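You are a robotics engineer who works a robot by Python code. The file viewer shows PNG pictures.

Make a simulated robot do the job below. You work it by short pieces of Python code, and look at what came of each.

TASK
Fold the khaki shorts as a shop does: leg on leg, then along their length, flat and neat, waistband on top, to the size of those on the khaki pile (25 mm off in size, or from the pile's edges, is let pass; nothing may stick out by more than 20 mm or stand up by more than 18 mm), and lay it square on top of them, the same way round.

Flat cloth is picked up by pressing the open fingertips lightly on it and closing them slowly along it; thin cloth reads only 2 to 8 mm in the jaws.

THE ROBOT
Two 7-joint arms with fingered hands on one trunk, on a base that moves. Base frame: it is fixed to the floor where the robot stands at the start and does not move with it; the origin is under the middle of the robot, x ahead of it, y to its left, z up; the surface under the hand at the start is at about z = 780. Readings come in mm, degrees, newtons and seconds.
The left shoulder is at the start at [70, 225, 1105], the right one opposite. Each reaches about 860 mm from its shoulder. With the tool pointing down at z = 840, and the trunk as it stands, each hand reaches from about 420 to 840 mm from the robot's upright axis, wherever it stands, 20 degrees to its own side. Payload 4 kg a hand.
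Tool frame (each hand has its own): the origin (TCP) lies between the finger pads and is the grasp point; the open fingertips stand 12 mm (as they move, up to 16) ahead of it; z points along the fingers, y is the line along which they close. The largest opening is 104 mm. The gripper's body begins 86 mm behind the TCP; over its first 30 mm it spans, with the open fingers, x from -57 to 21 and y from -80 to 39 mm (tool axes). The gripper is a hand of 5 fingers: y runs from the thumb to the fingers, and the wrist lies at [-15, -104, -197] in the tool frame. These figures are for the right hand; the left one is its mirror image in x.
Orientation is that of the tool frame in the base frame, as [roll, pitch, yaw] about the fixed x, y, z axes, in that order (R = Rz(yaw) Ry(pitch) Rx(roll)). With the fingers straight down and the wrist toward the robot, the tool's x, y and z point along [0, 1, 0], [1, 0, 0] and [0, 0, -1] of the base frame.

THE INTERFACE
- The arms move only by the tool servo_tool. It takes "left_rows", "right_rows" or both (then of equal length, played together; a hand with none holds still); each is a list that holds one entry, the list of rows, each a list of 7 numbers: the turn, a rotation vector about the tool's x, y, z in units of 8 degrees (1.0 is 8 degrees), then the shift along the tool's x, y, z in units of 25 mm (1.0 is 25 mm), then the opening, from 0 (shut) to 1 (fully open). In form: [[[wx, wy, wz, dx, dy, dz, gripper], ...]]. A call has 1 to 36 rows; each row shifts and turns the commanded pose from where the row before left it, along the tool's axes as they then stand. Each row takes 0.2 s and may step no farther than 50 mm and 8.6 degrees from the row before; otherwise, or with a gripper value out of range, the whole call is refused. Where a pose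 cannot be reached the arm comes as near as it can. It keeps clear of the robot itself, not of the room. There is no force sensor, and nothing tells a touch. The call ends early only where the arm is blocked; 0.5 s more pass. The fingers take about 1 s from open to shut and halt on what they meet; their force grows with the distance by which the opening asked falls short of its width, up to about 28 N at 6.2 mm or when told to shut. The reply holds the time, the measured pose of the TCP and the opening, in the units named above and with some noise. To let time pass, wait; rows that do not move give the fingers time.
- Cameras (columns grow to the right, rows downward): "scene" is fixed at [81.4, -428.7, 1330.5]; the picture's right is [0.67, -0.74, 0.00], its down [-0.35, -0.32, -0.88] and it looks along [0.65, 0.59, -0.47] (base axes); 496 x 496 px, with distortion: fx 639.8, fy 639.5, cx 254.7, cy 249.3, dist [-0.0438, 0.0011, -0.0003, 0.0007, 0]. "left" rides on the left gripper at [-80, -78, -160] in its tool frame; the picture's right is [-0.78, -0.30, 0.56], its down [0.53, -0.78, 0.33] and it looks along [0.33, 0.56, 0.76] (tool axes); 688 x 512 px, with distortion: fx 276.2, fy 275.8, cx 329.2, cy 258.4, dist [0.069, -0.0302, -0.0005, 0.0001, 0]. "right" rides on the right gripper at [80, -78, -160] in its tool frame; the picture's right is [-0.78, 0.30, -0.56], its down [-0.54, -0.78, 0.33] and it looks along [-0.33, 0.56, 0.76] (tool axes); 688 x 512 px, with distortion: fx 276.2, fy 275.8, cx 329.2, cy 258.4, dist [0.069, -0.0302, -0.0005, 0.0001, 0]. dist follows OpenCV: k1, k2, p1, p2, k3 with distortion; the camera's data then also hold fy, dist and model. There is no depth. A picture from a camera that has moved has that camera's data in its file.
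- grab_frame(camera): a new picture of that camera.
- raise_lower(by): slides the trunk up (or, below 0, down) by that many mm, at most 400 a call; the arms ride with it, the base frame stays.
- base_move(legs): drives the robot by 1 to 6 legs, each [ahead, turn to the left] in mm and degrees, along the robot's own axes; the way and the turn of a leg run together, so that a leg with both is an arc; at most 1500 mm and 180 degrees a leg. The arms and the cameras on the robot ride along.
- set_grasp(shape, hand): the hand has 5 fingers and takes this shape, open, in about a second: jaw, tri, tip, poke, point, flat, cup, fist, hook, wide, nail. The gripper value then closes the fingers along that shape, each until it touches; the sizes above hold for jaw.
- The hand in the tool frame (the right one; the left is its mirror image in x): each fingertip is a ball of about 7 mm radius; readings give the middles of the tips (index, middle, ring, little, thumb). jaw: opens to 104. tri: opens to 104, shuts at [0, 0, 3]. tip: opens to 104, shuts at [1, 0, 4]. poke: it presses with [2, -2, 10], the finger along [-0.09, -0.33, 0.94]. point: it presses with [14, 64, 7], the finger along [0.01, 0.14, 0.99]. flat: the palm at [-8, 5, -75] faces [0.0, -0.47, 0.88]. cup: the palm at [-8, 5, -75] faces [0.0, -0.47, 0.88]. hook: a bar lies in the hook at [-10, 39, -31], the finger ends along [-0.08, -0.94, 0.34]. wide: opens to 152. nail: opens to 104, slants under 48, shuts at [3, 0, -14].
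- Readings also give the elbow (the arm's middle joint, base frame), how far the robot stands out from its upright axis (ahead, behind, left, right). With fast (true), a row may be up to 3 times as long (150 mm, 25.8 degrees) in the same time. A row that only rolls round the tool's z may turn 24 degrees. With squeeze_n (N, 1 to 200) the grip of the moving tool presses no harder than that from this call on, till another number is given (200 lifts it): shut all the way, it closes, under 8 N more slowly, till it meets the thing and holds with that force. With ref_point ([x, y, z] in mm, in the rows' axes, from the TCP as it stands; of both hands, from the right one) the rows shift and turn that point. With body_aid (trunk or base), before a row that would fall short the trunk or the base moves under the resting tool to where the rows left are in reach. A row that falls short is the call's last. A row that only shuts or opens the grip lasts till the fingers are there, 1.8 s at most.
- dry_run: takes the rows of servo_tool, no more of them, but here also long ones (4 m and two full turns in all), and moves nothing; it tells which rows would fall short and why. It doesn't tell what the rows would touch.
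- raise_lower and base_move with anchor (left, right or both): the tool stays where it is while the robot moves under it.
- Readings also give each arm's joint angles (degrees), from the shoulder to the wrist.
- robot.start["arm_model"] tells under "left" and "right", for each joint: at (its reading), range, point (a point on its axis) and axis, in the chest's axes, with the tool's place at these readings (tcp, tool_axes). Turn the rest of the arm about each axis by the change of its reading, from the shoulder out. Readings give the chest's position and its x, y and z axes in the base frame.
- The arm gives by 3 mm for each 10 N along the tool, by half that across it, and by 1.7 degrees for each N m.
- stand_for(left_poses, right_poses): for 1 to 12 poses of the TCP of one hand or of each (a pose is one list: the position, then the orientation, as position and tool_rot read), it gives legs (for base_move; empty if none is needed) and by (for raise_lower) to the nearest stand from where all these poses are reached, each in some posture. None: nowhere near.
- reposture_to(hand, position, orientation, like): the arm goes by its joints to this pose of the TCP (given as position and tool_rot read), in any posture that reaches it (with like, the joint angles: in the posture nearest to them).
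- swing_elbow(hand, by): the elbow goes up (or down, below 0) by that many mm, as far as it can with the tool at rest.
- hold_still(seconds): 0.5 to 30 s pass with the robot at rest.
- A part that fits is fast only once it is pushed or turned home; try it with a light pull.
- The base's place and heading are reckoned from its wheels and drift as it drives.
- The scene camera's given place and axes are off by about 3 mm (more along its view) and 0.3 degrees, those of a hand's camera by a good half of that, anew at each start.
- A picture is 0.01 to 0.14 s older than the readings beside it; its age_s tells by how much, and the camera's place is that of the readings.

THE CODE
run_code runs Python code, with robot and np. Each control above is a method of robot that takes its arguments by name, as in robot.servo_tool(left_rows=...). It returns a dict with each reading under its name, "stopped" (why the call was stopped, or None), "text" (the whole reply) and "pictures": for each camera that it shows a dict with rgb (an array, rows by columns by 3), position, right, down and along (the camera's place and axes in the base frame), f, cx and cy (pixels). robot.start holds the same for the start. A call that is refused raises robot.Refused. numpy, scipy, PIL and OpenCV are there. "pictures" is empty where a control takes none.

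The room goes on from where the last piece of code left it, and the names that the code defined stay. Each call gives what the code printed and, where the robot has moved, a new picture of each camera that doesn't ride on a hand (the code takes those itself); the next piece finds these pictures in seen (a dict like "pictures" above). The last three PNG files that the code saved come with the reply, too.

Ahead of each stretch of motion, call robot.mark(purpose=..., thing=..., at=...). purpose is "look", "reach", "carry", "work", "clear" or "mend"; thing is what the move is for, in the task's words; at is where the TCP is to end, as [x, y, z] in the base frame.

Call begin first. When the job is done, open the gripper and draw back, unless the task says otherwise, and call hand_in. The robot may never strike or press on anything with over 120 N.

Request:
begin()

```text
The code runs in /workdir/runs/start0.
t: 0.0
left_position: [522.3, 156.3, 1054.8]
left_tool_rot: [180.0, 0.1, 90.0]
left_grip_width: 103.8
left_shape: jaw
left_fingertips: [[-6.8, 58.2, 3.2], [11.6, 58.7, 4.2], [28.3, 59.2, 0.1], [43.2, 57.3, -18.4], [0.1, -59.2, 2.2]]
left_joint angles: [76.5, 34.5, -44.0, 114.3, 55.7, -113.7, 55.6]
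left_elbow: [346.6, 400.5, 1053.7]
right_position: [501.9, -209.0, 1073.9]
right_tool_rot: [180.0, -0.1, 89.9]
right_grip_width: 103.7
right_shape: jaw
right_fingertips: [[6.0, 58.3, 3.4], [-11.4, 59.4, 4.2], [-28.1, 59.2, 0.1], [-42.8, 57.3, -19.8], [0.1, -59.1, 2.8]]
right_joint angles: [99.3, 54.0, -68.4, 117.1, 75.2, -95.9, 59.4]
right_elbow: [275.4, -482.1, 1144.5]
trunk travel left (down, up): [-600.0, 340.0]
robot x, y, heading: [-0.0, -0.1, 0.3]
stands out: [598.0, 270.0, 478.0, 554.0]
chest position: [-0.0, 0.1, 1105.5]
chest axes: [[1.0, 0.0, -0.0002], [0.0, 1.0, 0.0], [0.0002, 0.0, 1.0]]
at 0 s; pictures: scene
```

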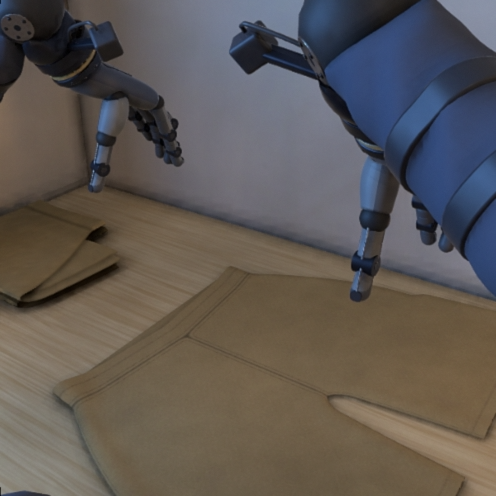

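```python
from PIL import Image
import json
def save(p,name,scale=1):
    im=Image.fromarray(np.asarray(p['rgb']).astype(np.uint8))
    if scale!=1: im=im.resize((int(im.width*scale),int(im.height*scale)),Image.LANCZOS)
    im.save(name)
print(robot.start.keys())
print({k:(v if k!='rgb' else v.shape) for k,v in robot.start['pictures']['scene'].items()})
r=robot.grab_frame(camera='left'); print(r.keys()); L0=r['pictures']['left']
R0=robot.grab_frame(camera='right')['pictures']['right']
S0=robot.grab_frame(camera='scene')['pictures']['scene']
for p in (L0,R0): print({k:(v if k!='rgb' else v.shape) for k,v in p.items()})
save(L0,'L0.png',1.6);save(R0,'R0.png',1.6);save(S0,'S0.png',2)
print(robot.start['arm_model'])
```

```text
dict_keys(['stopped', 'text', 't', 'left_position', 'left_tool_rot', 'left_grip_width', 'left_shape', 'left_fingertips', 'left_joint angles', 'left_elbow', 'right_position', 'right_tool_rot', 'right_grip_width', 'right_shape', 'right_fingertips', 'right_joint angles', 'right_elbow', 'trunk travel left (down, up)', 'robot x, y, heading', 'stands out', 'chest position', 'chest axes', 'pictures', 'arm_model'])
{'position': array([  81.4, -428.7, 1330.5]), 'right': array([ 0.6688, -0.7434,  0.    ]), 'down': array([-0.3526, -0.3173, -0.8803]), 'along': array([ 0.6544,  0.5888, -0.4743]), 'f': 639.8, 'cx': 254.7, 'cy': 249.3, 'fy': 639.5, 'dist': array([-0.0438,  0.0011, -0.0003,  0.0007,  0.    ]), 'model': 'radial', 'age_s': 0.079, 'rgb': (496, 496, 3)}
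dict_keys(['stopped', 'text', 'taken', 'pictures'])
{'position': array([ 444.3,   75.9, 1214.7]), 'right': array([-0.2945, -0.7773, -0.5559]), 'down': array([-0.7772,  0.5333, -0.3339]), 'along': array([ 0.5561,  0.3337, -0.7612]), 'f': 276.2, 'cx': 329.2, 'cy': 258.4, 'fy': 275.8, 'dist': array([ 0.069 , -0.0302, -0.0005,  0.0001,  0.    ]), 'model': 'radial', 'age_s': 0.107, 'rgb': (512, 688, 3)}
{'position': array([ 426.1, -131.1, 1235.5]), 'right': array([ 0.2939, -0.7777,  0.5558]), 'down': array([-0.7779, -0.5325, -0.3337]), 'along': array([ 0.5554, -0.3343, -0.7615]), 'f': 276.2, 'cx': 329.2, 'cy': 258.4, 'fy': 275.8, 'dist': array([ 0.069 , -0.0302, -0.0005,  0.0001,  0.    ]), 'model': 'radial', 'age_s': 0.093, 'rgb': (512, 688, 3)}
{'left': {'at': [76.51, 34.5, -44.04, 114.35, 55.7, -113.71, 55.6], 'range': [[-66.0, 170.0], [-23.0, 147.0], [-147.0, 147.0], [2.0, 144.0], [-164.0, 164.0], [-115.0, 115.0], [-172.0, 172.0]], 'point': [[69.8, 155.0, 0.1], [69.8, 225.0, 0.1], [149.1, 281.1, -18.9], [345.3, 400.5, -51.2], [381.4, 331.2, 13.1], [417.5, 171.9, 146.4], [450.6, 171.9, 102.5]], 'axis': [[0.0, -1.0, 0.0], [0.2331, 0.0, 0.9725], [-0.8014, -0.5664, 0.1921], [0.2339, -0.5924, -0.7709], [-0.1711, 0.7554, -0.6325], [-0.6588, -0.565, -0.4967], [-0.6019, -0.0001, 0.7985]], 'slides': [False, False, False, False, False, False, False], 'tcp': [521.9, 156.9, -50.8], 'tool_axes': [[-0.0001, 1.0, 0.0], [1.0, 0.0001, 0.0001], [0.0001, 0.0, -1.0]]}, 'right': {'at': [99.28, 53.95, -68.44, 117.1, 75.18, -95.91, 59.45], 'range': [[-66.0, 170.0], [-23.0, 147.0], [-147.0, 147.0], [2.0, 144.0], [-164.0, 164.0], [-115.0, 115.0], [-172.0, 172.0]], 'point': [[69.8, -155.0, 0.1], [69.8, -225.0, 0.1], [127.3, -305.0, 9.5], [275.1, -480.8, 41.1], [325.7, -405.4, 85.7], [398.0, -225.0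, 167.4], [431.1, -225.0, 123.5]], 'axis': [[0.0, -1.0, 0.0], [0.1615, 0.0, -0.9869], [0.5807, -0.8085, 0.0951], [-0.4434, -0.2162, 0.8698], [0.3432, 0.8556, 0.3876], [0.6871, -0.51, 0.5175], [0.6017, 0.0001, -0.7987]], 'slides': [False, False, False, False, False, False, False], 'tcp': [502.5, -209.9, -29.8], 'tool_axes': [[0.0015, 1.0, 0.0013], [1.0, -0.0015, -0.0002], [-0.0002, 0.0013, -1.0]]}}
at 0 s; pictures: L0.png, R0.png, S0.png
```

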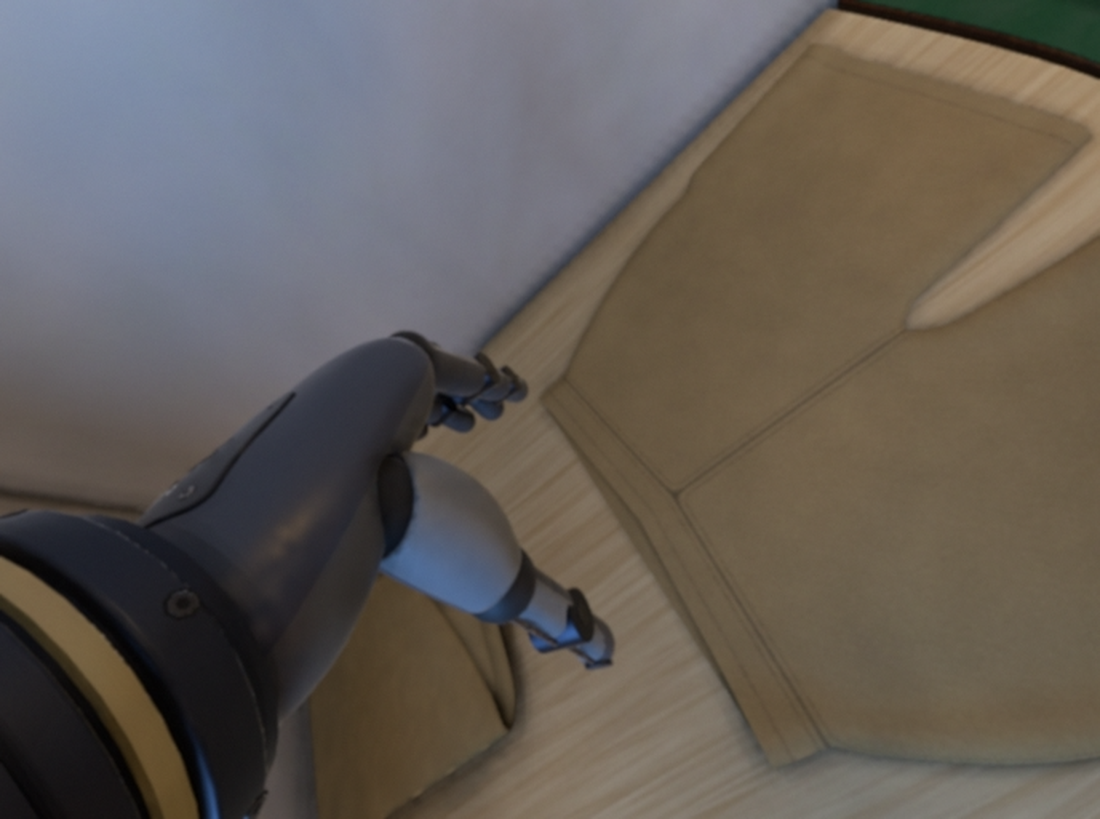

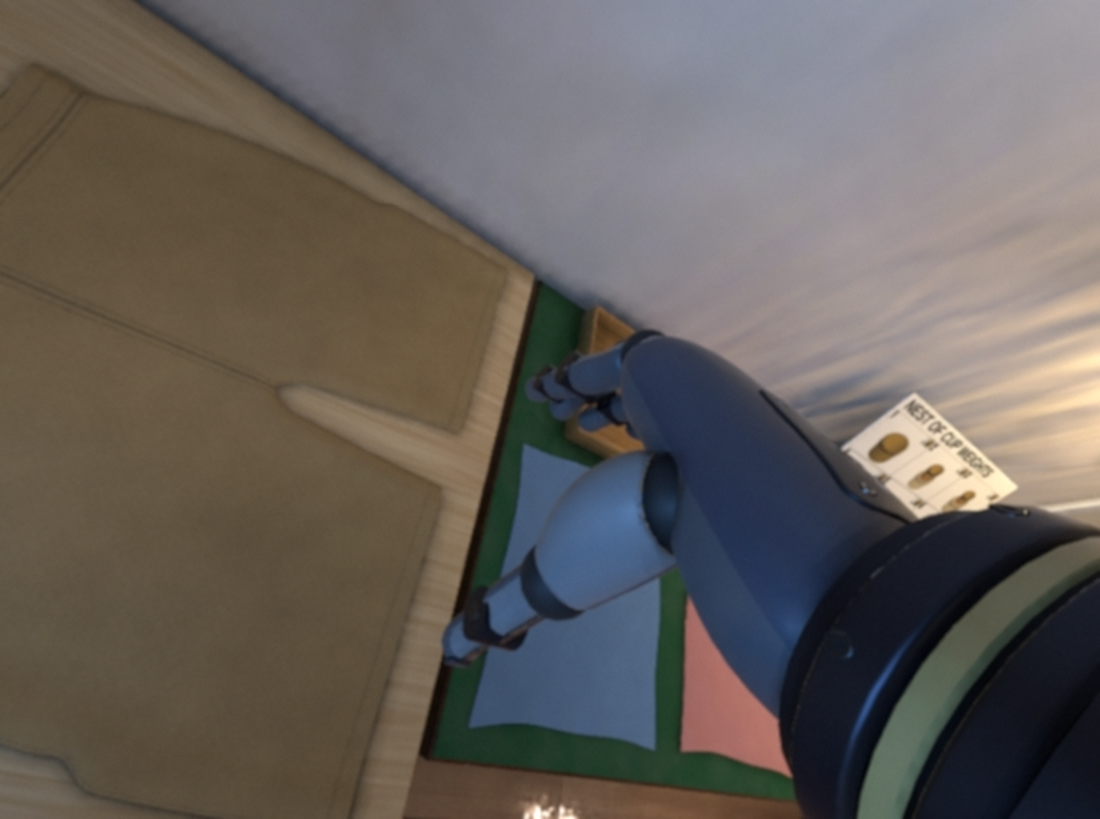

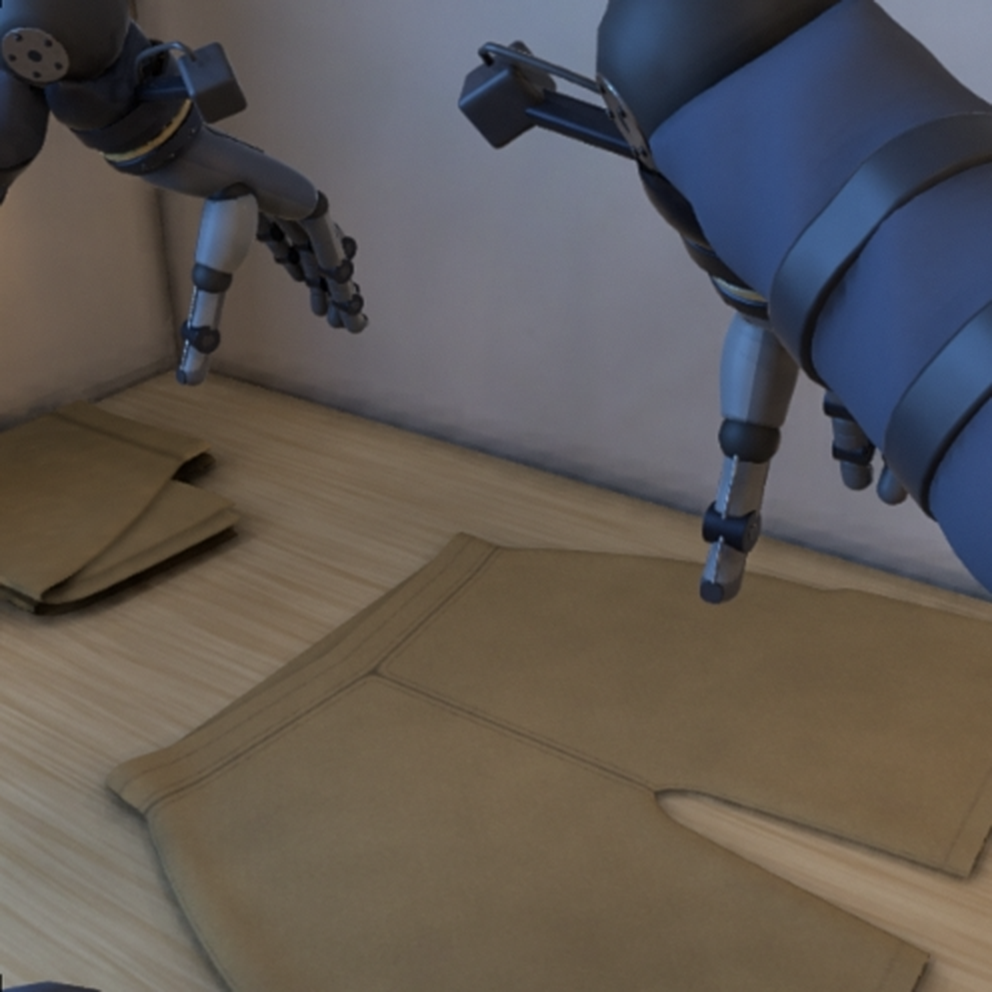

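```python
import cv2
from PIL import ImageDraw
def Kd(p):
    return np.array([[p['f'],0,p['cx']],[0,p['fy'],p['cy']],[0,0,1.]]),np.array(p['dist'],float)
def Rc(p): return np.array([p['right'],p['down'],p['along']],float)
def proj(p,P):
    P=np.asarray(P,float).reshape(-1,3)
    c=(P-p['position'])@Rc(p).T
    z=np.maximum(c[:,2],1e-3)
    x=c[:,0]/z;y=c[:,1]/z
    k1,k2,p1,p2,k3=p['dist'];r2=x*x+y*y
    rad=1+k1*r2+k2*r2**2+k3*r2**3
    xd=x*rad+2*p1*x*y+p2*(r2+2*x*x);yd=y*rad+p1*(r2+2*y*y)+2*p2*x*y
    uv=np.stack([p['f']*xd+p['cx'],p['fy']*yd+p['cy']],1)
    uv[(c[:,2]<1)|(r2>3.0)]=-1e4
    return uv
def ray(p,uv):
    K,d=Kd(p)
    n=cv2.undistortPointsIter(np.array(uv,float).reshape(-1,1,2),K,d,None,None,(cv2.TERM_CRITERIA_COUNT,50,0)).reshape(-1,2)
    v=np.c_[n,np.ones(len(n))]@Rc(p)
    return v/np.linalg.norm(v,axis=1,keepdims=True)
def onz(p,uv,z=780):
    v=ray(p,uv);t=(z-p['position'][2])/v[:,2]
    return p['position']+v*t[:,None]
def tri(*obs):
    A=np.zeros((3,3));b=np.zeros(3);rs=[]
    for p,uv in obs:
        v=ray(p,uv)[0];M=np.eye(3)-np.outer(v,v);A+=M;b+=M@p['position'];rs.append((M,p['position']))
    X=np.linalg.solve(A,b)
    return X.round(1),[round(float(np.linalg.norm(M@(X-o))),1) for M,o in rs]
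def ortho(p,z=780,xr=(200,950),yr=(-500,650),s=1.0,grid=True,gain=1.0):
    # image: up=+x, left=+y
    H=int((xr[1]-xr[0])*s);W=int((yr[1]-yr[0])*s)
    xs=xr[1]-(np.arange(H)+.5)/s;ys=yr[1]-(np.arange(W)+.5)/s
    X,Y=np.meshgrid(xs,ys,indexing='ij')
    uv=proj(p,np.stack([X.ravel(),Y.ravel(),np.full(X.size,z)],1)).astype(np.float32)
    im=cv2.remap(np.asarray(p['rgb']).astype(np.uint8),uv[:,0].reshape(H,W),uv[:,1].reshape(H,W),cv2.INTER_CUBIC)
    im=np.clip(im.astype(float)*gain,0,255).astype(np.uint8)
    I=Image.fromarray(im)
    if grid:
        d=ImageDraw.Draw(I,'RGBA')
        st=50
        for x in range(int(np.ceil(xr[0]/st))*st,xr[1],st):
            v=(xr[1]-x)*s;d.line([(0,v),(W,v)],fill=(255,255,255,70 if x%100==0 else 30));d.text((2,v-10),str(x),fill=(255,255,0,255))
        for y in range(int(np.ceil(yr[0]/st))*st,yr[1],st):
            u=(yr[1]-y)*s;d.line([(u,0),(u,H)],fill=(255,255,255,70 if y%100==0 else 30));d.text((u+2,2),str(y),fill=(255,255,0,255))
    return I
ortho(L0,gain=1.3).save('oL.png');ortho(R0,gain=1.3).save('oR.png');ortho(S0,gain=1.3).save('oS.png')
print('crotch',tri((L0,(908/1.6,327/1.6)),(R0,(277/1.6,388/1.6)),(S0,(655/2,793/2))))
print('waist mid seam',tri((L0,(677/1.6,494/1.6)),(S0,(376/2,672/2))))
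print('waist far',tri((L0,(543/1.6,398/1.6)),(R0,(32/1.6,63/1.6)),(S0,(461/2,533/2))))
print('waist near',tri((L0,(772/1.6,767/1.6)),(S0,(107/2,780/2))))
print('hem far in',tri((L0,(1092/1.6,133/1.6)),(R0,(458/1.6,432/1.6)),(S0,(968/2,877/2))))
print('hem near in',tri((R0,(443/1.6,488/1.6)),(S0,(930/2,956/2))))
print('hem far out',tri((L0,(812/1.6,43/1.6)),(R0,(508/1.6,267/1.6))))
```

```text
crotch (array([614.2, -77.4, 778.8]), [2.7, 2.0, 3.1])
waist mid seam (array([579.8, 148.9, 779.9]), [0.9, 0.9])
waist far (array([759.9, 236.3, 788.9]), [2.3, 3.6, 3.0])
waist near (array([377.9, 183.6, 786.4]), [0.6, 0.6])
hem far in (array([ 676.9, -259. ,  779. ]), [3.1, 3.5, 2.7])
hem near in (array([ 610.2, -269.2,  772.5]), [1.3, 1.3])
hem far out (array([ 943.7, -212.9,  797.6]), [0.6, 0.6])
at 0 s; pictures: oL.png, oR.png, oS.png
```

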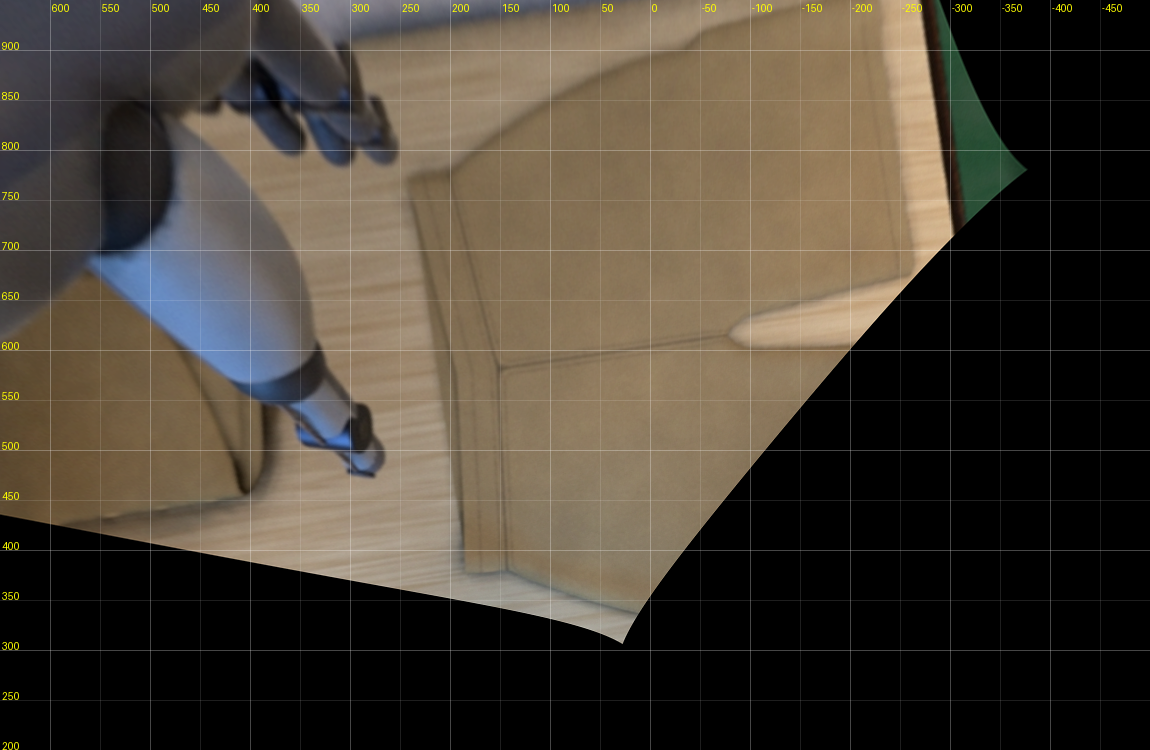

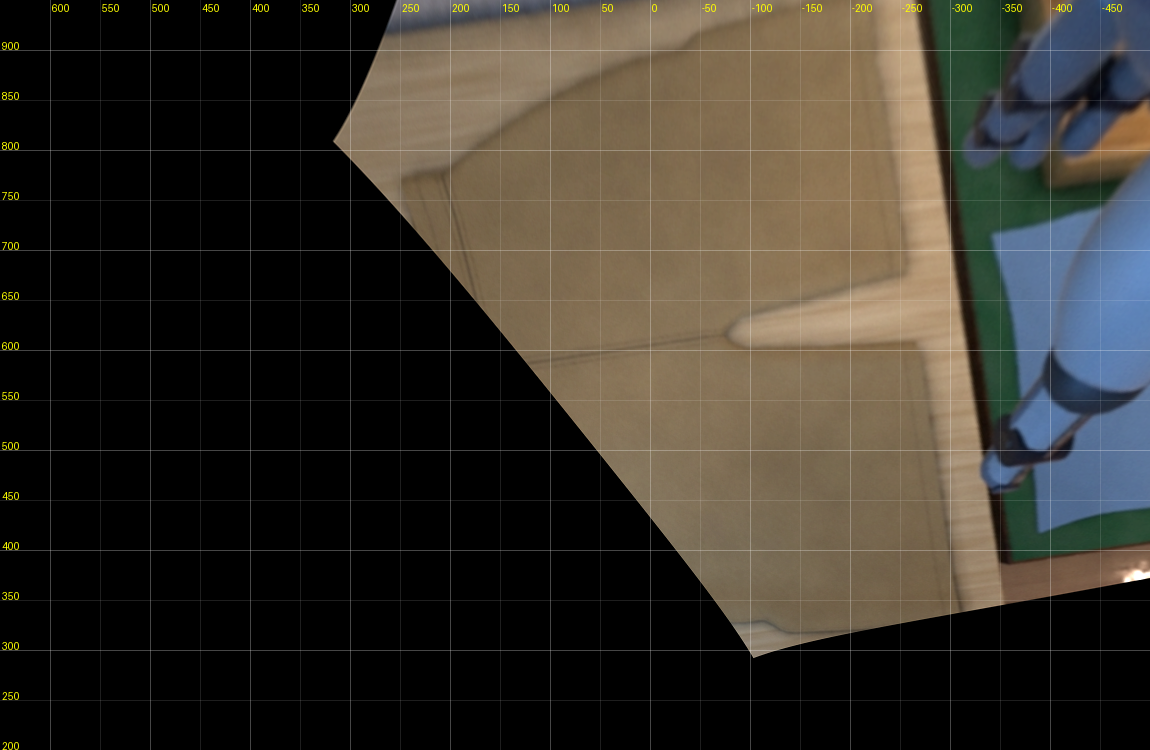

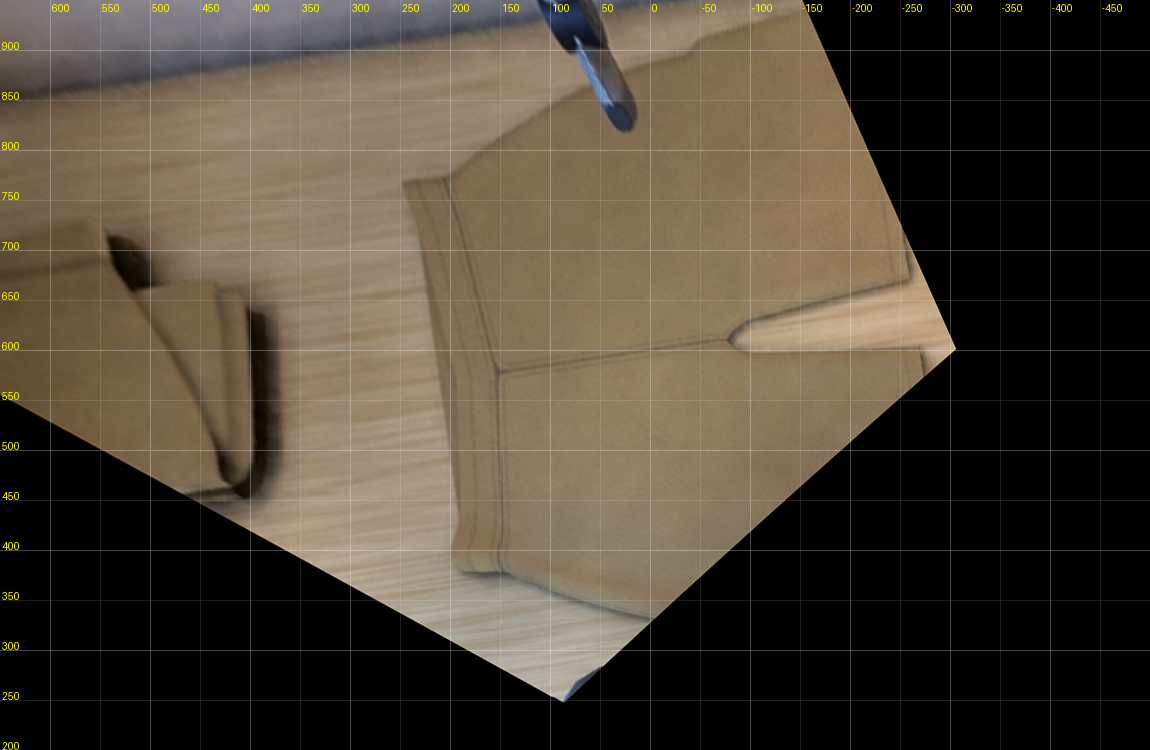

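```python
TH=np.radians(8.4)
U=np.array([np.cos(TH),np.sin(TH),0]);V=np.array([-np.sin(TH),np.cos(TH),0]);Z=np.array([0,0,1.])
RT=np.array([U,V,Z]).T
def B(u,v,z): return RT@np.array([u,v,z],float)
def T(P): return np.asarray(P,float)@RT
def tcam(p):
    q=dict(p)
    for k in('position','right','down','along'): q[k]=T(p[k])
    return q
def avg(cam,n=6):
    ps=[robot.grab_frame(camera=cam)['pictures'][cam] for i in range(n)]
    q=dict(ps[0]);q['rgb']=np.mean([p['rgb'].astype(float) for p in ps],0)
    for k in('position','right','down','along'): q[k]=np.mean([p[k] for p in ps],0)
    return q
L0=avg('left');R0=avg('right');S0=avg('scene')
kw=dict(xr=(200,1000),yr=(-550,850),gain=1.4,s=1.0,z=782)
a=ortho(tcam(L0),**kw);b=ortho(tcam(R0),**kw);c=ortho(tcam(S0),**kw)
a.save('oL.png');b.save('oR.png')
im=Image.fromarray(np.clip(S0['rgb']*1.7,0,255).astype(np.uint8)).crop((0,170,150,330)).resize((1050,1120),Image.BICUBIC);im.save('pile.png')
```

```text
at 0 s; pictures: oL.png, oR.png, pile.png
```

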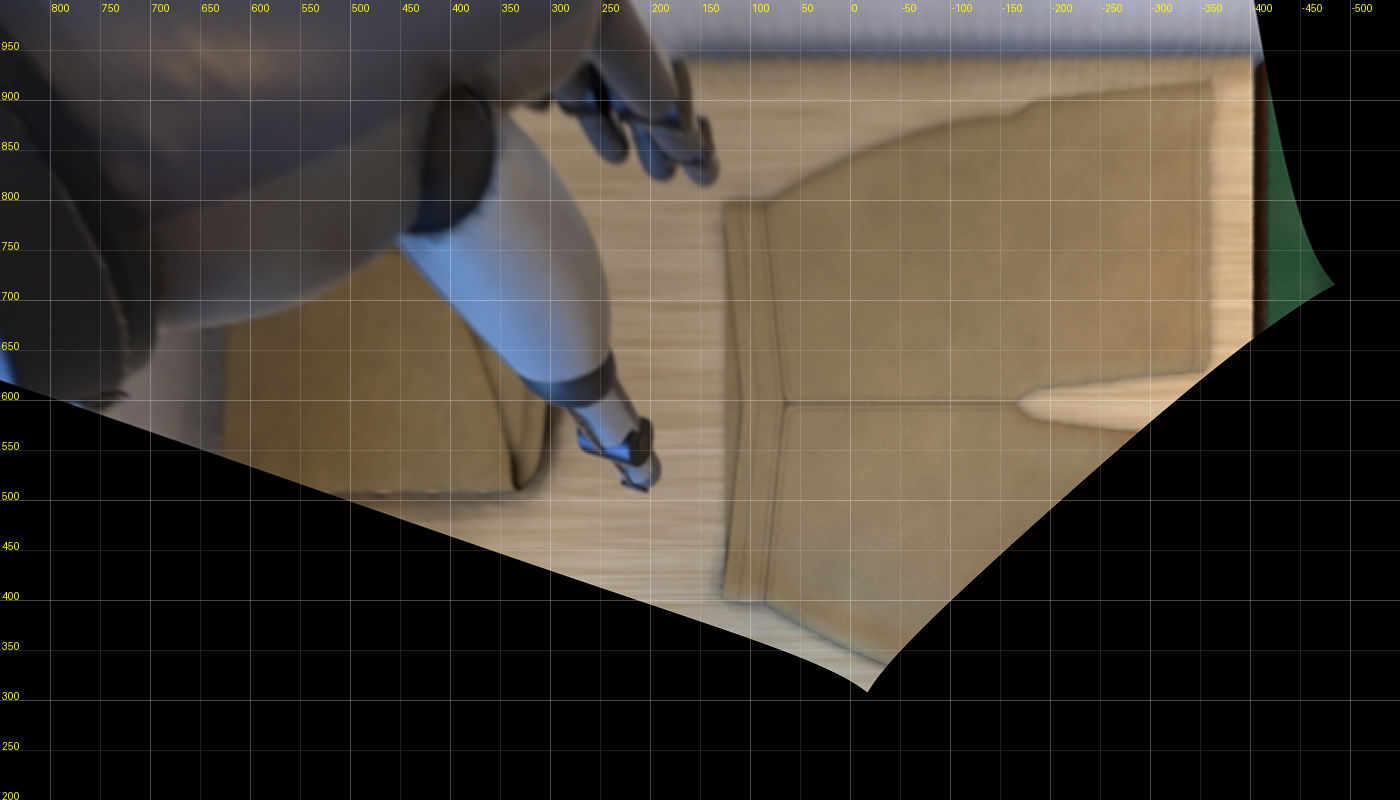

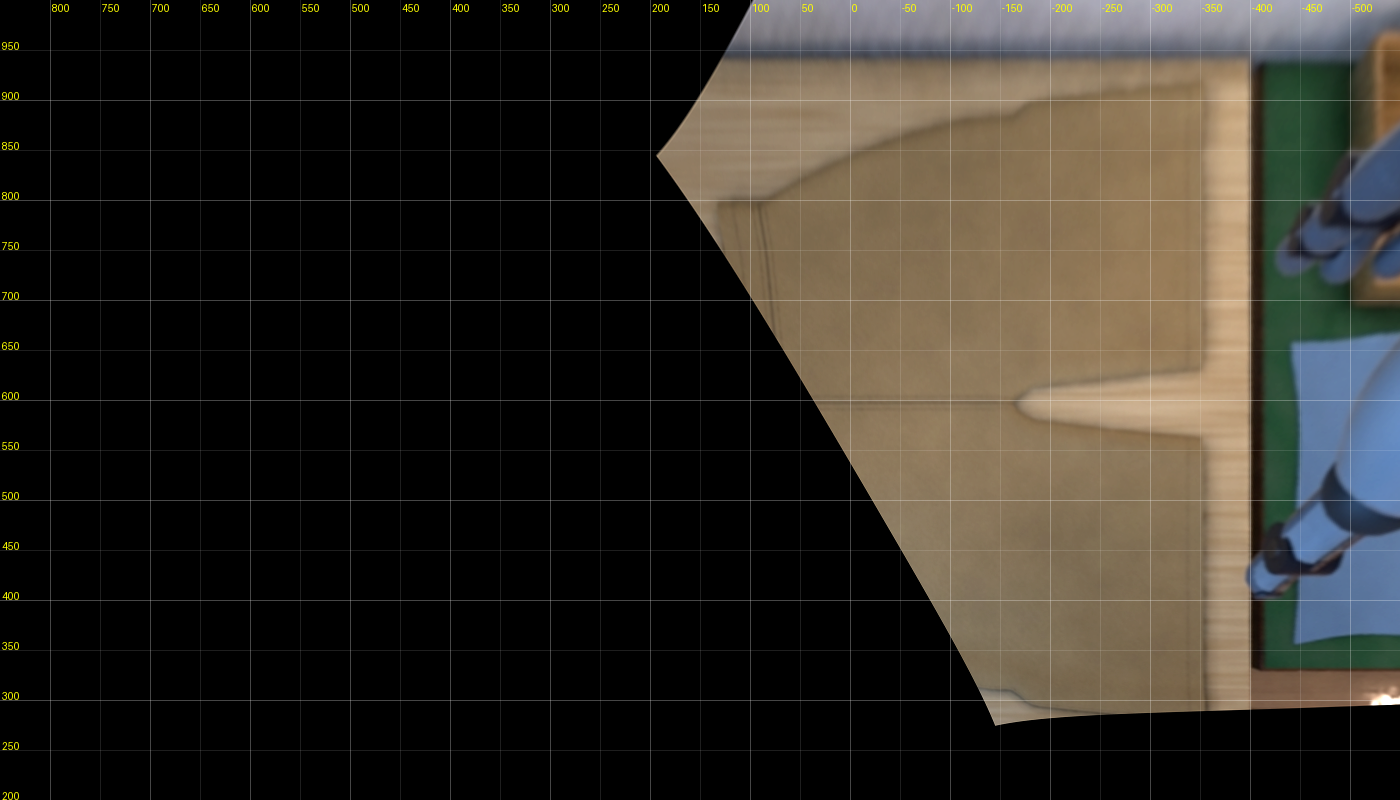

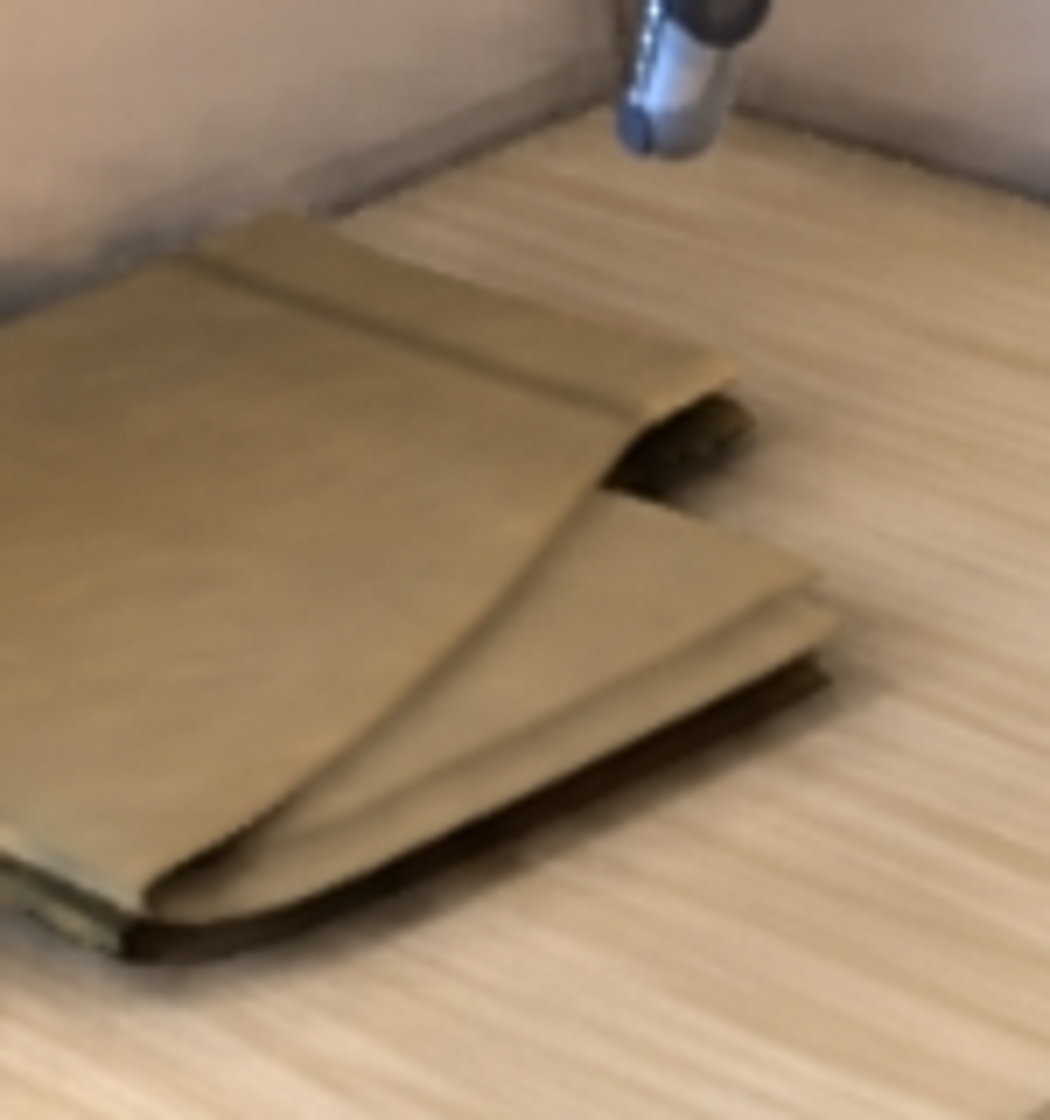

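```python
def crop(p,box,s,name,gain=1.5):
    im=Image.fromarray(np.clip(p['rgb']*gain,0,255).astype(np.uint8)).crop(box);im=im.resize((im.width*s,im.height*s),Image.BICUBIC);im.save(name)
crop(L0,(160,330,360,512),5,'pileL.png',1.8)
St,Lt,Rt=tcam(S0),tcam(L0),tcam(R0)
def sp(x,y): return (x/7-.5,170+y/7-.5)
for z in (780,795,805,815):
    print(z,[ (n,onz(St,sp(*q),z)[0][:2].round().tolist()) for n,q in dict(wl=(285,207),wr=(738,365),hem1=(820,572),hem2=(845,620),fold=(148,895),low_fold=(125,955),low_hem=(832,680),low_w=(755,425)).items()])
print('wall',onz(St,[sp(345,212),sp(600,108),sp(760,112),sp(1040,200)],780).round())
ortho(St,z=805,xr=(400,1000),yr=(200,750),s=1.8,gain=1.6).save('oS.png')
ortho(Lt,z=805,xr=(400,1000),yr=(200,750),s=1.8,gain=1.6).save('oL.png')
```

```text
780 [('wl', [804.0, 636.0]), ('wr', [801.0, 440.0]), ('hem1', [725.0, 333.0]), ('hem2', [710.0, 310.0]), ('fold', [526.0, 352.0]), ('low_fold', [507.0, 336.0]), ('low_hem', [686.0, 291.0]), ('low_w', [777.0, 408.0])]
795 [('wl', [783.0, 607.0]), ('wr', [780.0, 416.0]), ('hem1', [706.0, 312.0]), ('hem2', [691.0, 289.0]), ('fold', [513.0, 330.0]), ('low_fold', [494.0, 315.0]), ('low_hem', [668.0, 271.0]), ('low_w', [756.0, 385.0])]
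805 [('wl', [768.0, 588.0]), ('wr', [766.0, 400.0]), ('hem1', [693.0, 298.0]), ('hem2', [678.0, 276.0]), ('fold', [503.0, 316.0]), ('low_fold', [485.0, 300.0]), ('low_hem', [655.0, 258.0]), ('low_w', [742.0, 370.0])]
815 [('wl', [754.0, 568.0]), ('wr', [752.0, 384.0]), ('hem1', [680.0, 284.0]), ('hem2', [666.0, 262.0]), ('fold', [494.0, 302.0]), ('low_fold', [476.0, 286.0]), ('low_hem', [643.0, 245.0]), ('low_w', [728.0, 355.0])]
wall [[812. 618. 780.]
 [912. 614. 780.]
 [938. 568. 780.]
 [935. 446. 780.]]
at 0 s; pictures: pileL.png, oS.png, oL.png
```

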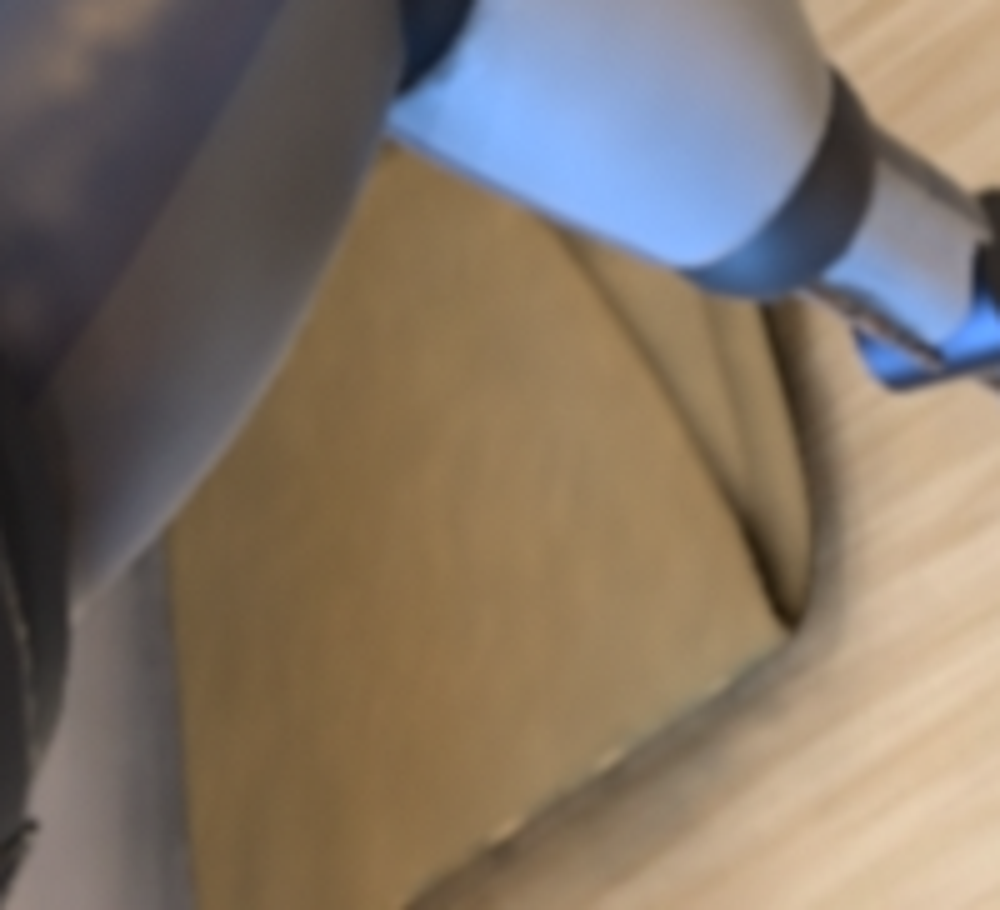

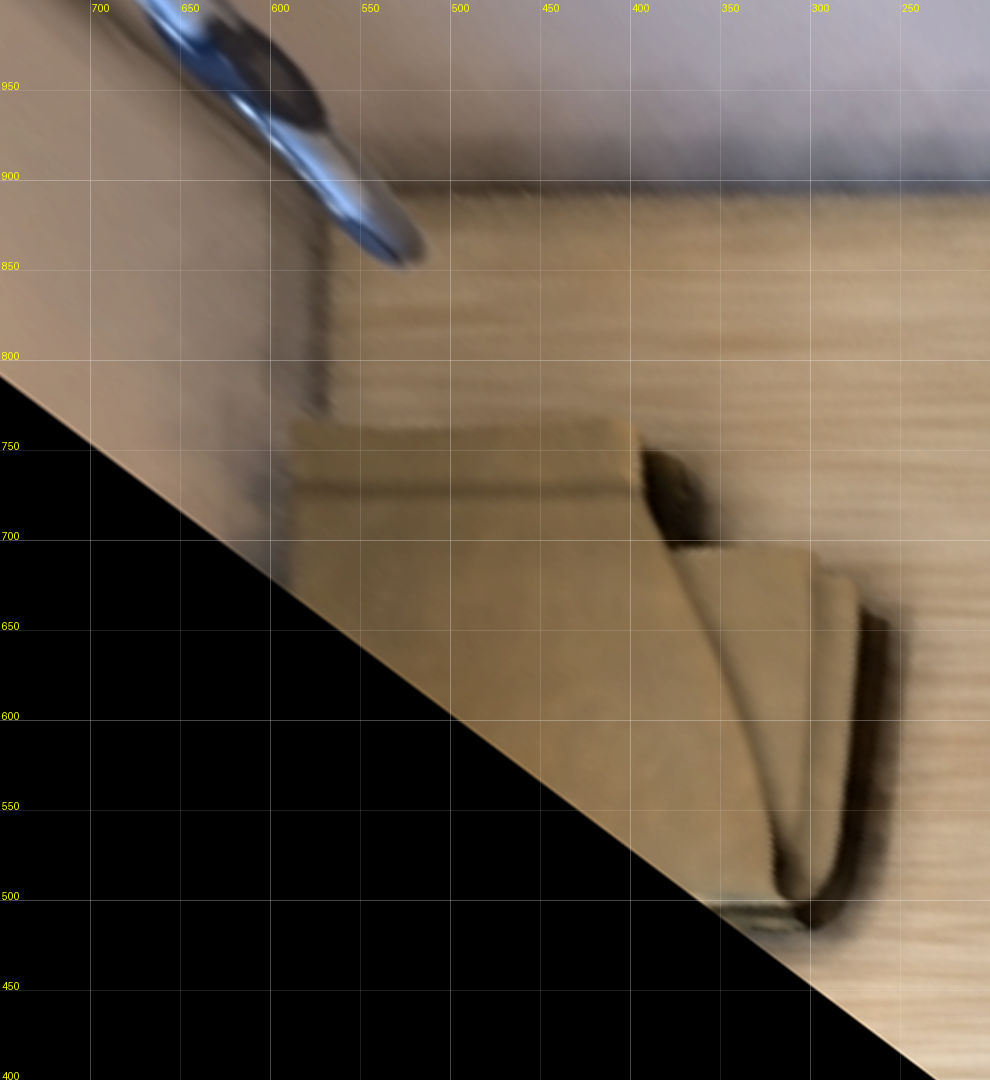

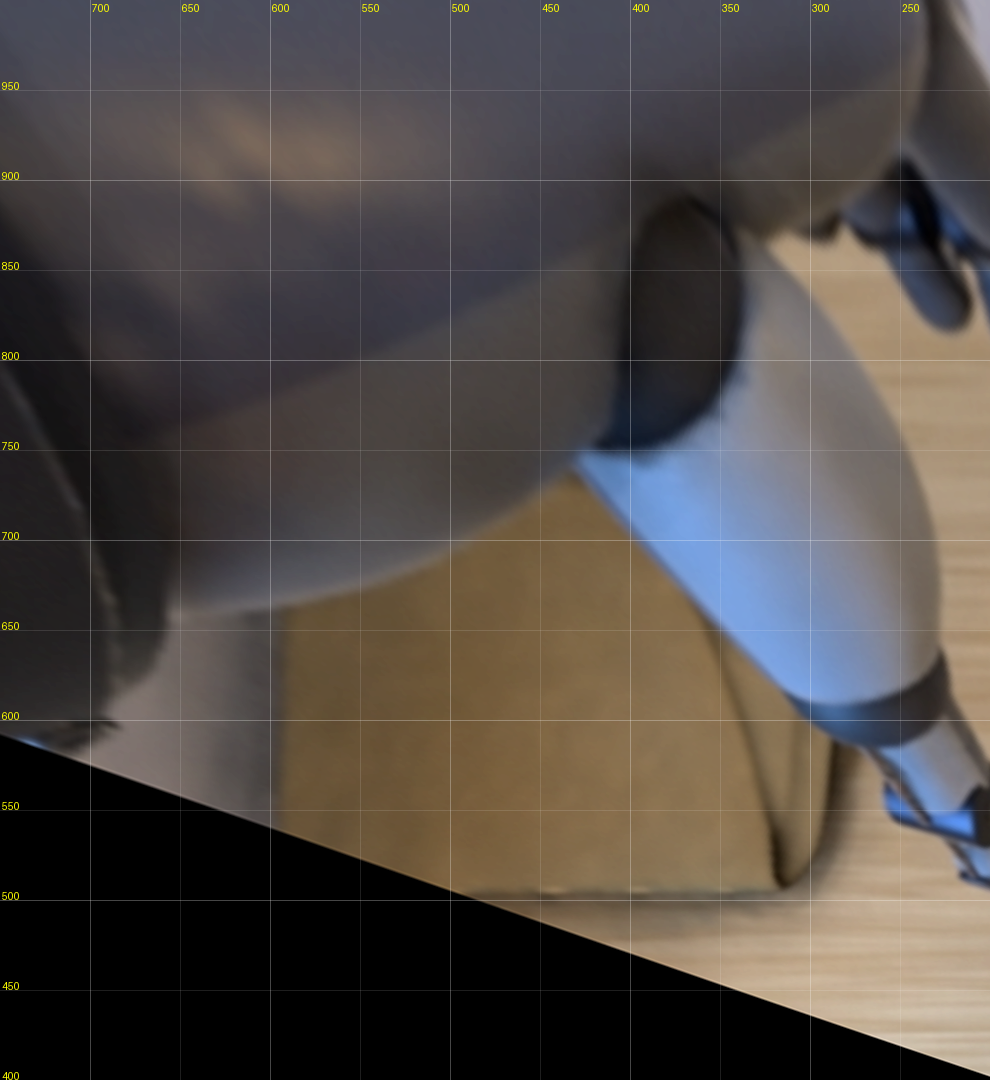

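```python
from scipy.spatial.transform import Rotation as Ro, Slerp
R0t=np.array([[0,1,0],[1,0,0],[0,0,-1.]]).T
def ori(yaw=0,pitch=0,roll=0):
    """table frame: yaw CCW of finger direction; pitch>0: tool z leans along the finger direction; roll>0: tool z leans to hand's left. returns base-frame R"""
    return RT@Ro.from_euler('z',yaw,degrees=True).as_matrix()@Ro.from_euler('x',roll,degrees=True).as_matrix()@Ro.from_euler('y',-pitch,degrees=True).as_matrix()@R0t
def rpy(R): return Ro.from_matrix(R).as_euler('xyz',degrees=True)
def pose6(p,R): return [float(x) for x in list(p)+list(rpy(R))]
for nm,lp,rp in [('far',[pose6(B(775,90,792),ori())],[pose6(B(885,-335,792),ori())]),
                 ('near',[pose6(B(420,90,800),ori())],[pose6(B(310,-335,800),ori())]),
                 ('both',[pose6(B(775,90,792),ori()),pose6(B(420,90,800),ori())],[pose6(B(885,-335,792),ori()),pose6(B(310,-335,800),ori())])]:
    r=robot.stand_for(left_poses=lp,right_poses=rp);print(nm,{k:v for k,v in r.items() if k!='pictures'})
st=robot.start
def getpose(r,h): return np.array(r[h+'_position'],float),Ro.from_euler('xyz',r[h+'_tool_rot'],degrees=True).as_matrix()
def rows_from(p,R,path):
    rows=[]
    for q,Q,g in path:
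        d=R.T@(q-p)/25;w=np.degrees(Ro.from_matrix(R.T@Q).as_rotvec())/8
        rows.append([float(x) for x in (*w,*d,g)]);p,R=q,Q
    return rows
p,R=getpose(st,'right')
r=robot.dry_run(right_rows=[rows_from(p,R,[(B(885,-335,850),ori(),.5),(B(885,-335,792),ori(),.5)])]);print({k:v for k,v in r.items() if k!='pictures'})
p,R=getpose(st,'left')
r=robot.dry_run(left_rows=[rows_from(p,R,[(B(775,90,850),ori(),.5),(B(775,90,792),ori(),.5)])]);print({k:v for k,v in r.items() if k!='pictures'})
crop(R0,(150,380,400,512),4,'edge.png',1.5)
```

```text
far {'stopped': None, 'text': 'legs: [[0.0, 18.4], [237.2, 0.0], [0.0, -3.4]]\nby: 0.0', 'legs': [[0.0, 18.4], [237.2, 0.0], [0.0, -3.4]], 'by': 0.0}
near {'stopped': None, 'text': 'legs: []\nby: 100.0', 'legs': [], 'by': 100.0}
both {'stopped': None, 'text': 'legs: [[150.0, 0.0], [0.0, 15.0]]\nby: 100.0', 'legs': [[150.0, 0.0], [0.0, 15.0]], 'by': 100.0}
{'stopped': None, 'text': 'right hand would fall short: row 1, 2 (row 1: the arm is stretched; short by 126.0 mm and 3.0 degrees; no clear posture reaches the last pose from here; it does with the base 200.0 mm ahead and 0.0 to the left; with body_aid the robot looks for a place from which the rows are in reach)\nright fingertips at the last pose, as now bent (base frame): [[982.0, -189.0, 790.0], [985.0, -205.0, 789.0], [988.0, -222.0, 793.0], [988.0, -237.0, 812.0], [867.0, -212.0, 791.0]]', 'right hand would fall short': 'row 1, 2 (row 1: the arm is stretched; short by 126.0 mm and 3.0 degrees; no clear posture reaches the last pose from here; it does with the base 200.0 mm ahead and 0.0 to the left; with body_aid the robot looks for a place from which the rows are in reach)', 'right fingertips at the last pose, as now bent (base frame)': [[982.0, -189.0, 790.0], [985.0, -205.0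, 789.0], [988.0, -222.0, 793.0], [988.0, -237.0, 812.0], [867.0, -212.0, 791.0]]}
{'stopped': None, 'text': 'every row is in reach\nleft fingertips at the last pose, as now bent (base frame): [[812.0, 206.0, 788.0], [810.0, 223.0, 787.0], [809.0, 240.0, 791.0], [803.0, 254.0, 810.0], [695.0, 195.0, 789.0]]', 'every row is in reach': '', 'left fingertips at the last pose, as now bent (base frame)': [[812.0, 206.0, 788.0], [810.0, 223.0, 787.0], [809.0, 240.0, 791.0], [803.0, 254.0, 810.0], [695.0, 195.0, 789.0]]}
at 0 s; pictures: scene, edge.png
```

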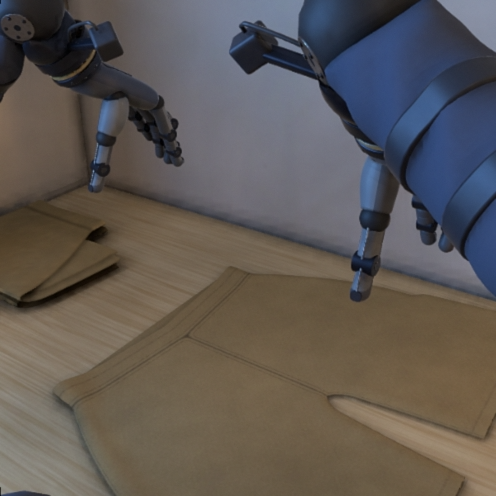

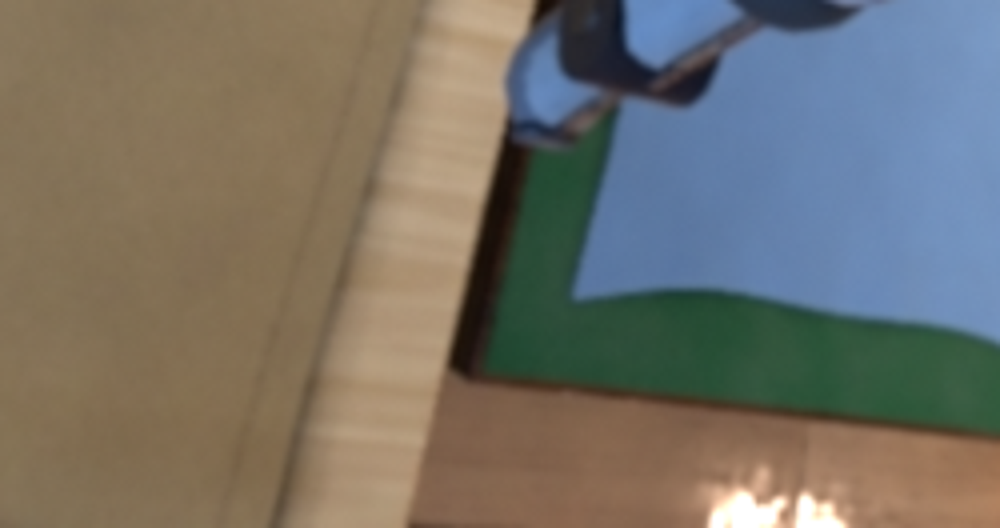

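```python
for u in (760,800,840,880,920,960,1000,1100,1300):
    r=robot.stand_for(right_poses=[pose6(B(u,-335,900),ori())]);print(u,r['text'].replace('\n',' '))
for u in (840,880,920,1000,1100):
    r=robot.stand_for(left_poses=[pose6(B(u,90,900),ori())]);print('L',u,r['text'].replace('\n',' '))
```

```text
760 legs: [[150.0, 0.0]] by: 0.0
800 legs: [[150.0, 0.0]] by: 0.0
840 legs: [[225.0, 0.0]] by: 0.0
880 legs: [[225.0, 0.0]] by: 0.0
920 legs: [[0.0, 18.4], [237.2, 0.0], [0.0, -3.4]] by: 0.0
960 legs: [[225.0, 0.0], [0.0, 30.0]] by: 0.0
1000 legs: [[225.0, 0.0], [0.0, 30.0]] by: 0.0
1100 legs: None by: None
1300 legs: None by: None
L 840 legs: [[150.0, 0.0]] by: 0.0
L 880 legs: [[225.0, 0.0]] by: 0.0
L 920 legs: [[225.0, 0.0]] by: 0.0
L 1000 legs: [[225.0, 0.0], [0.0, -15.0]] by: 0.0
L 1100 legs: [[225.0, 0.0], [0.0, -30.0]] by: 0.0
at 0 s; pictures: scene
```

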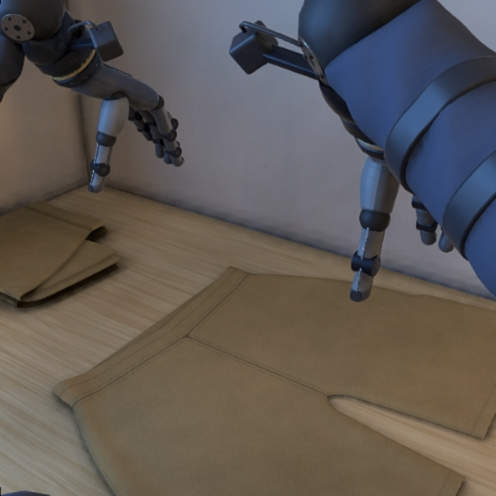

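```python
for P in [(-100,-335,900),(-300,-335,900),(600,-900,1000),(600,-1200,1000),(600,-1500,1000)]:
    r=robot.stand_for(right_poses=[pose6(B(*P),ori())]);print(P,r['text'].replace('\n',' '))
for P in [(500,900,1000),(500,1200,1000),(520,550,830)]:
    r=robot.stand_for(left_poses=[pose6(B(*P),ori())]);print('L',P,r['text'].replace('\n',' '))
```

```text
(-100, -335, 900) legs: [] by: 0.0
(-300, -335, 900) legs: [] by: 0.0
(600, -900, 1000) legs: [[0.0, -81.9], [530.3, 0.0], [0.0, 81.9]] by: 0.0
(600, -1200, 1000) legs: [[0.0, -77.5], [691.5, 0.0], [0.0, 77.5]] by: 0.0
(600, -1500, 1000) legs: [[0.0, -59.0], [874.6, 0.0], [0.0, 59.0]] by: 0.0
L (500, 900, 1000) legs: [[0.0, -90.0], [-300.0, 0.0], [0.0, 90.0]] by: 0.0
L (500, 1200, 1000) legs: None by: None
L (520, 550, 830) legs: [] by: 0.0
at 0 s; pictures: scene
```

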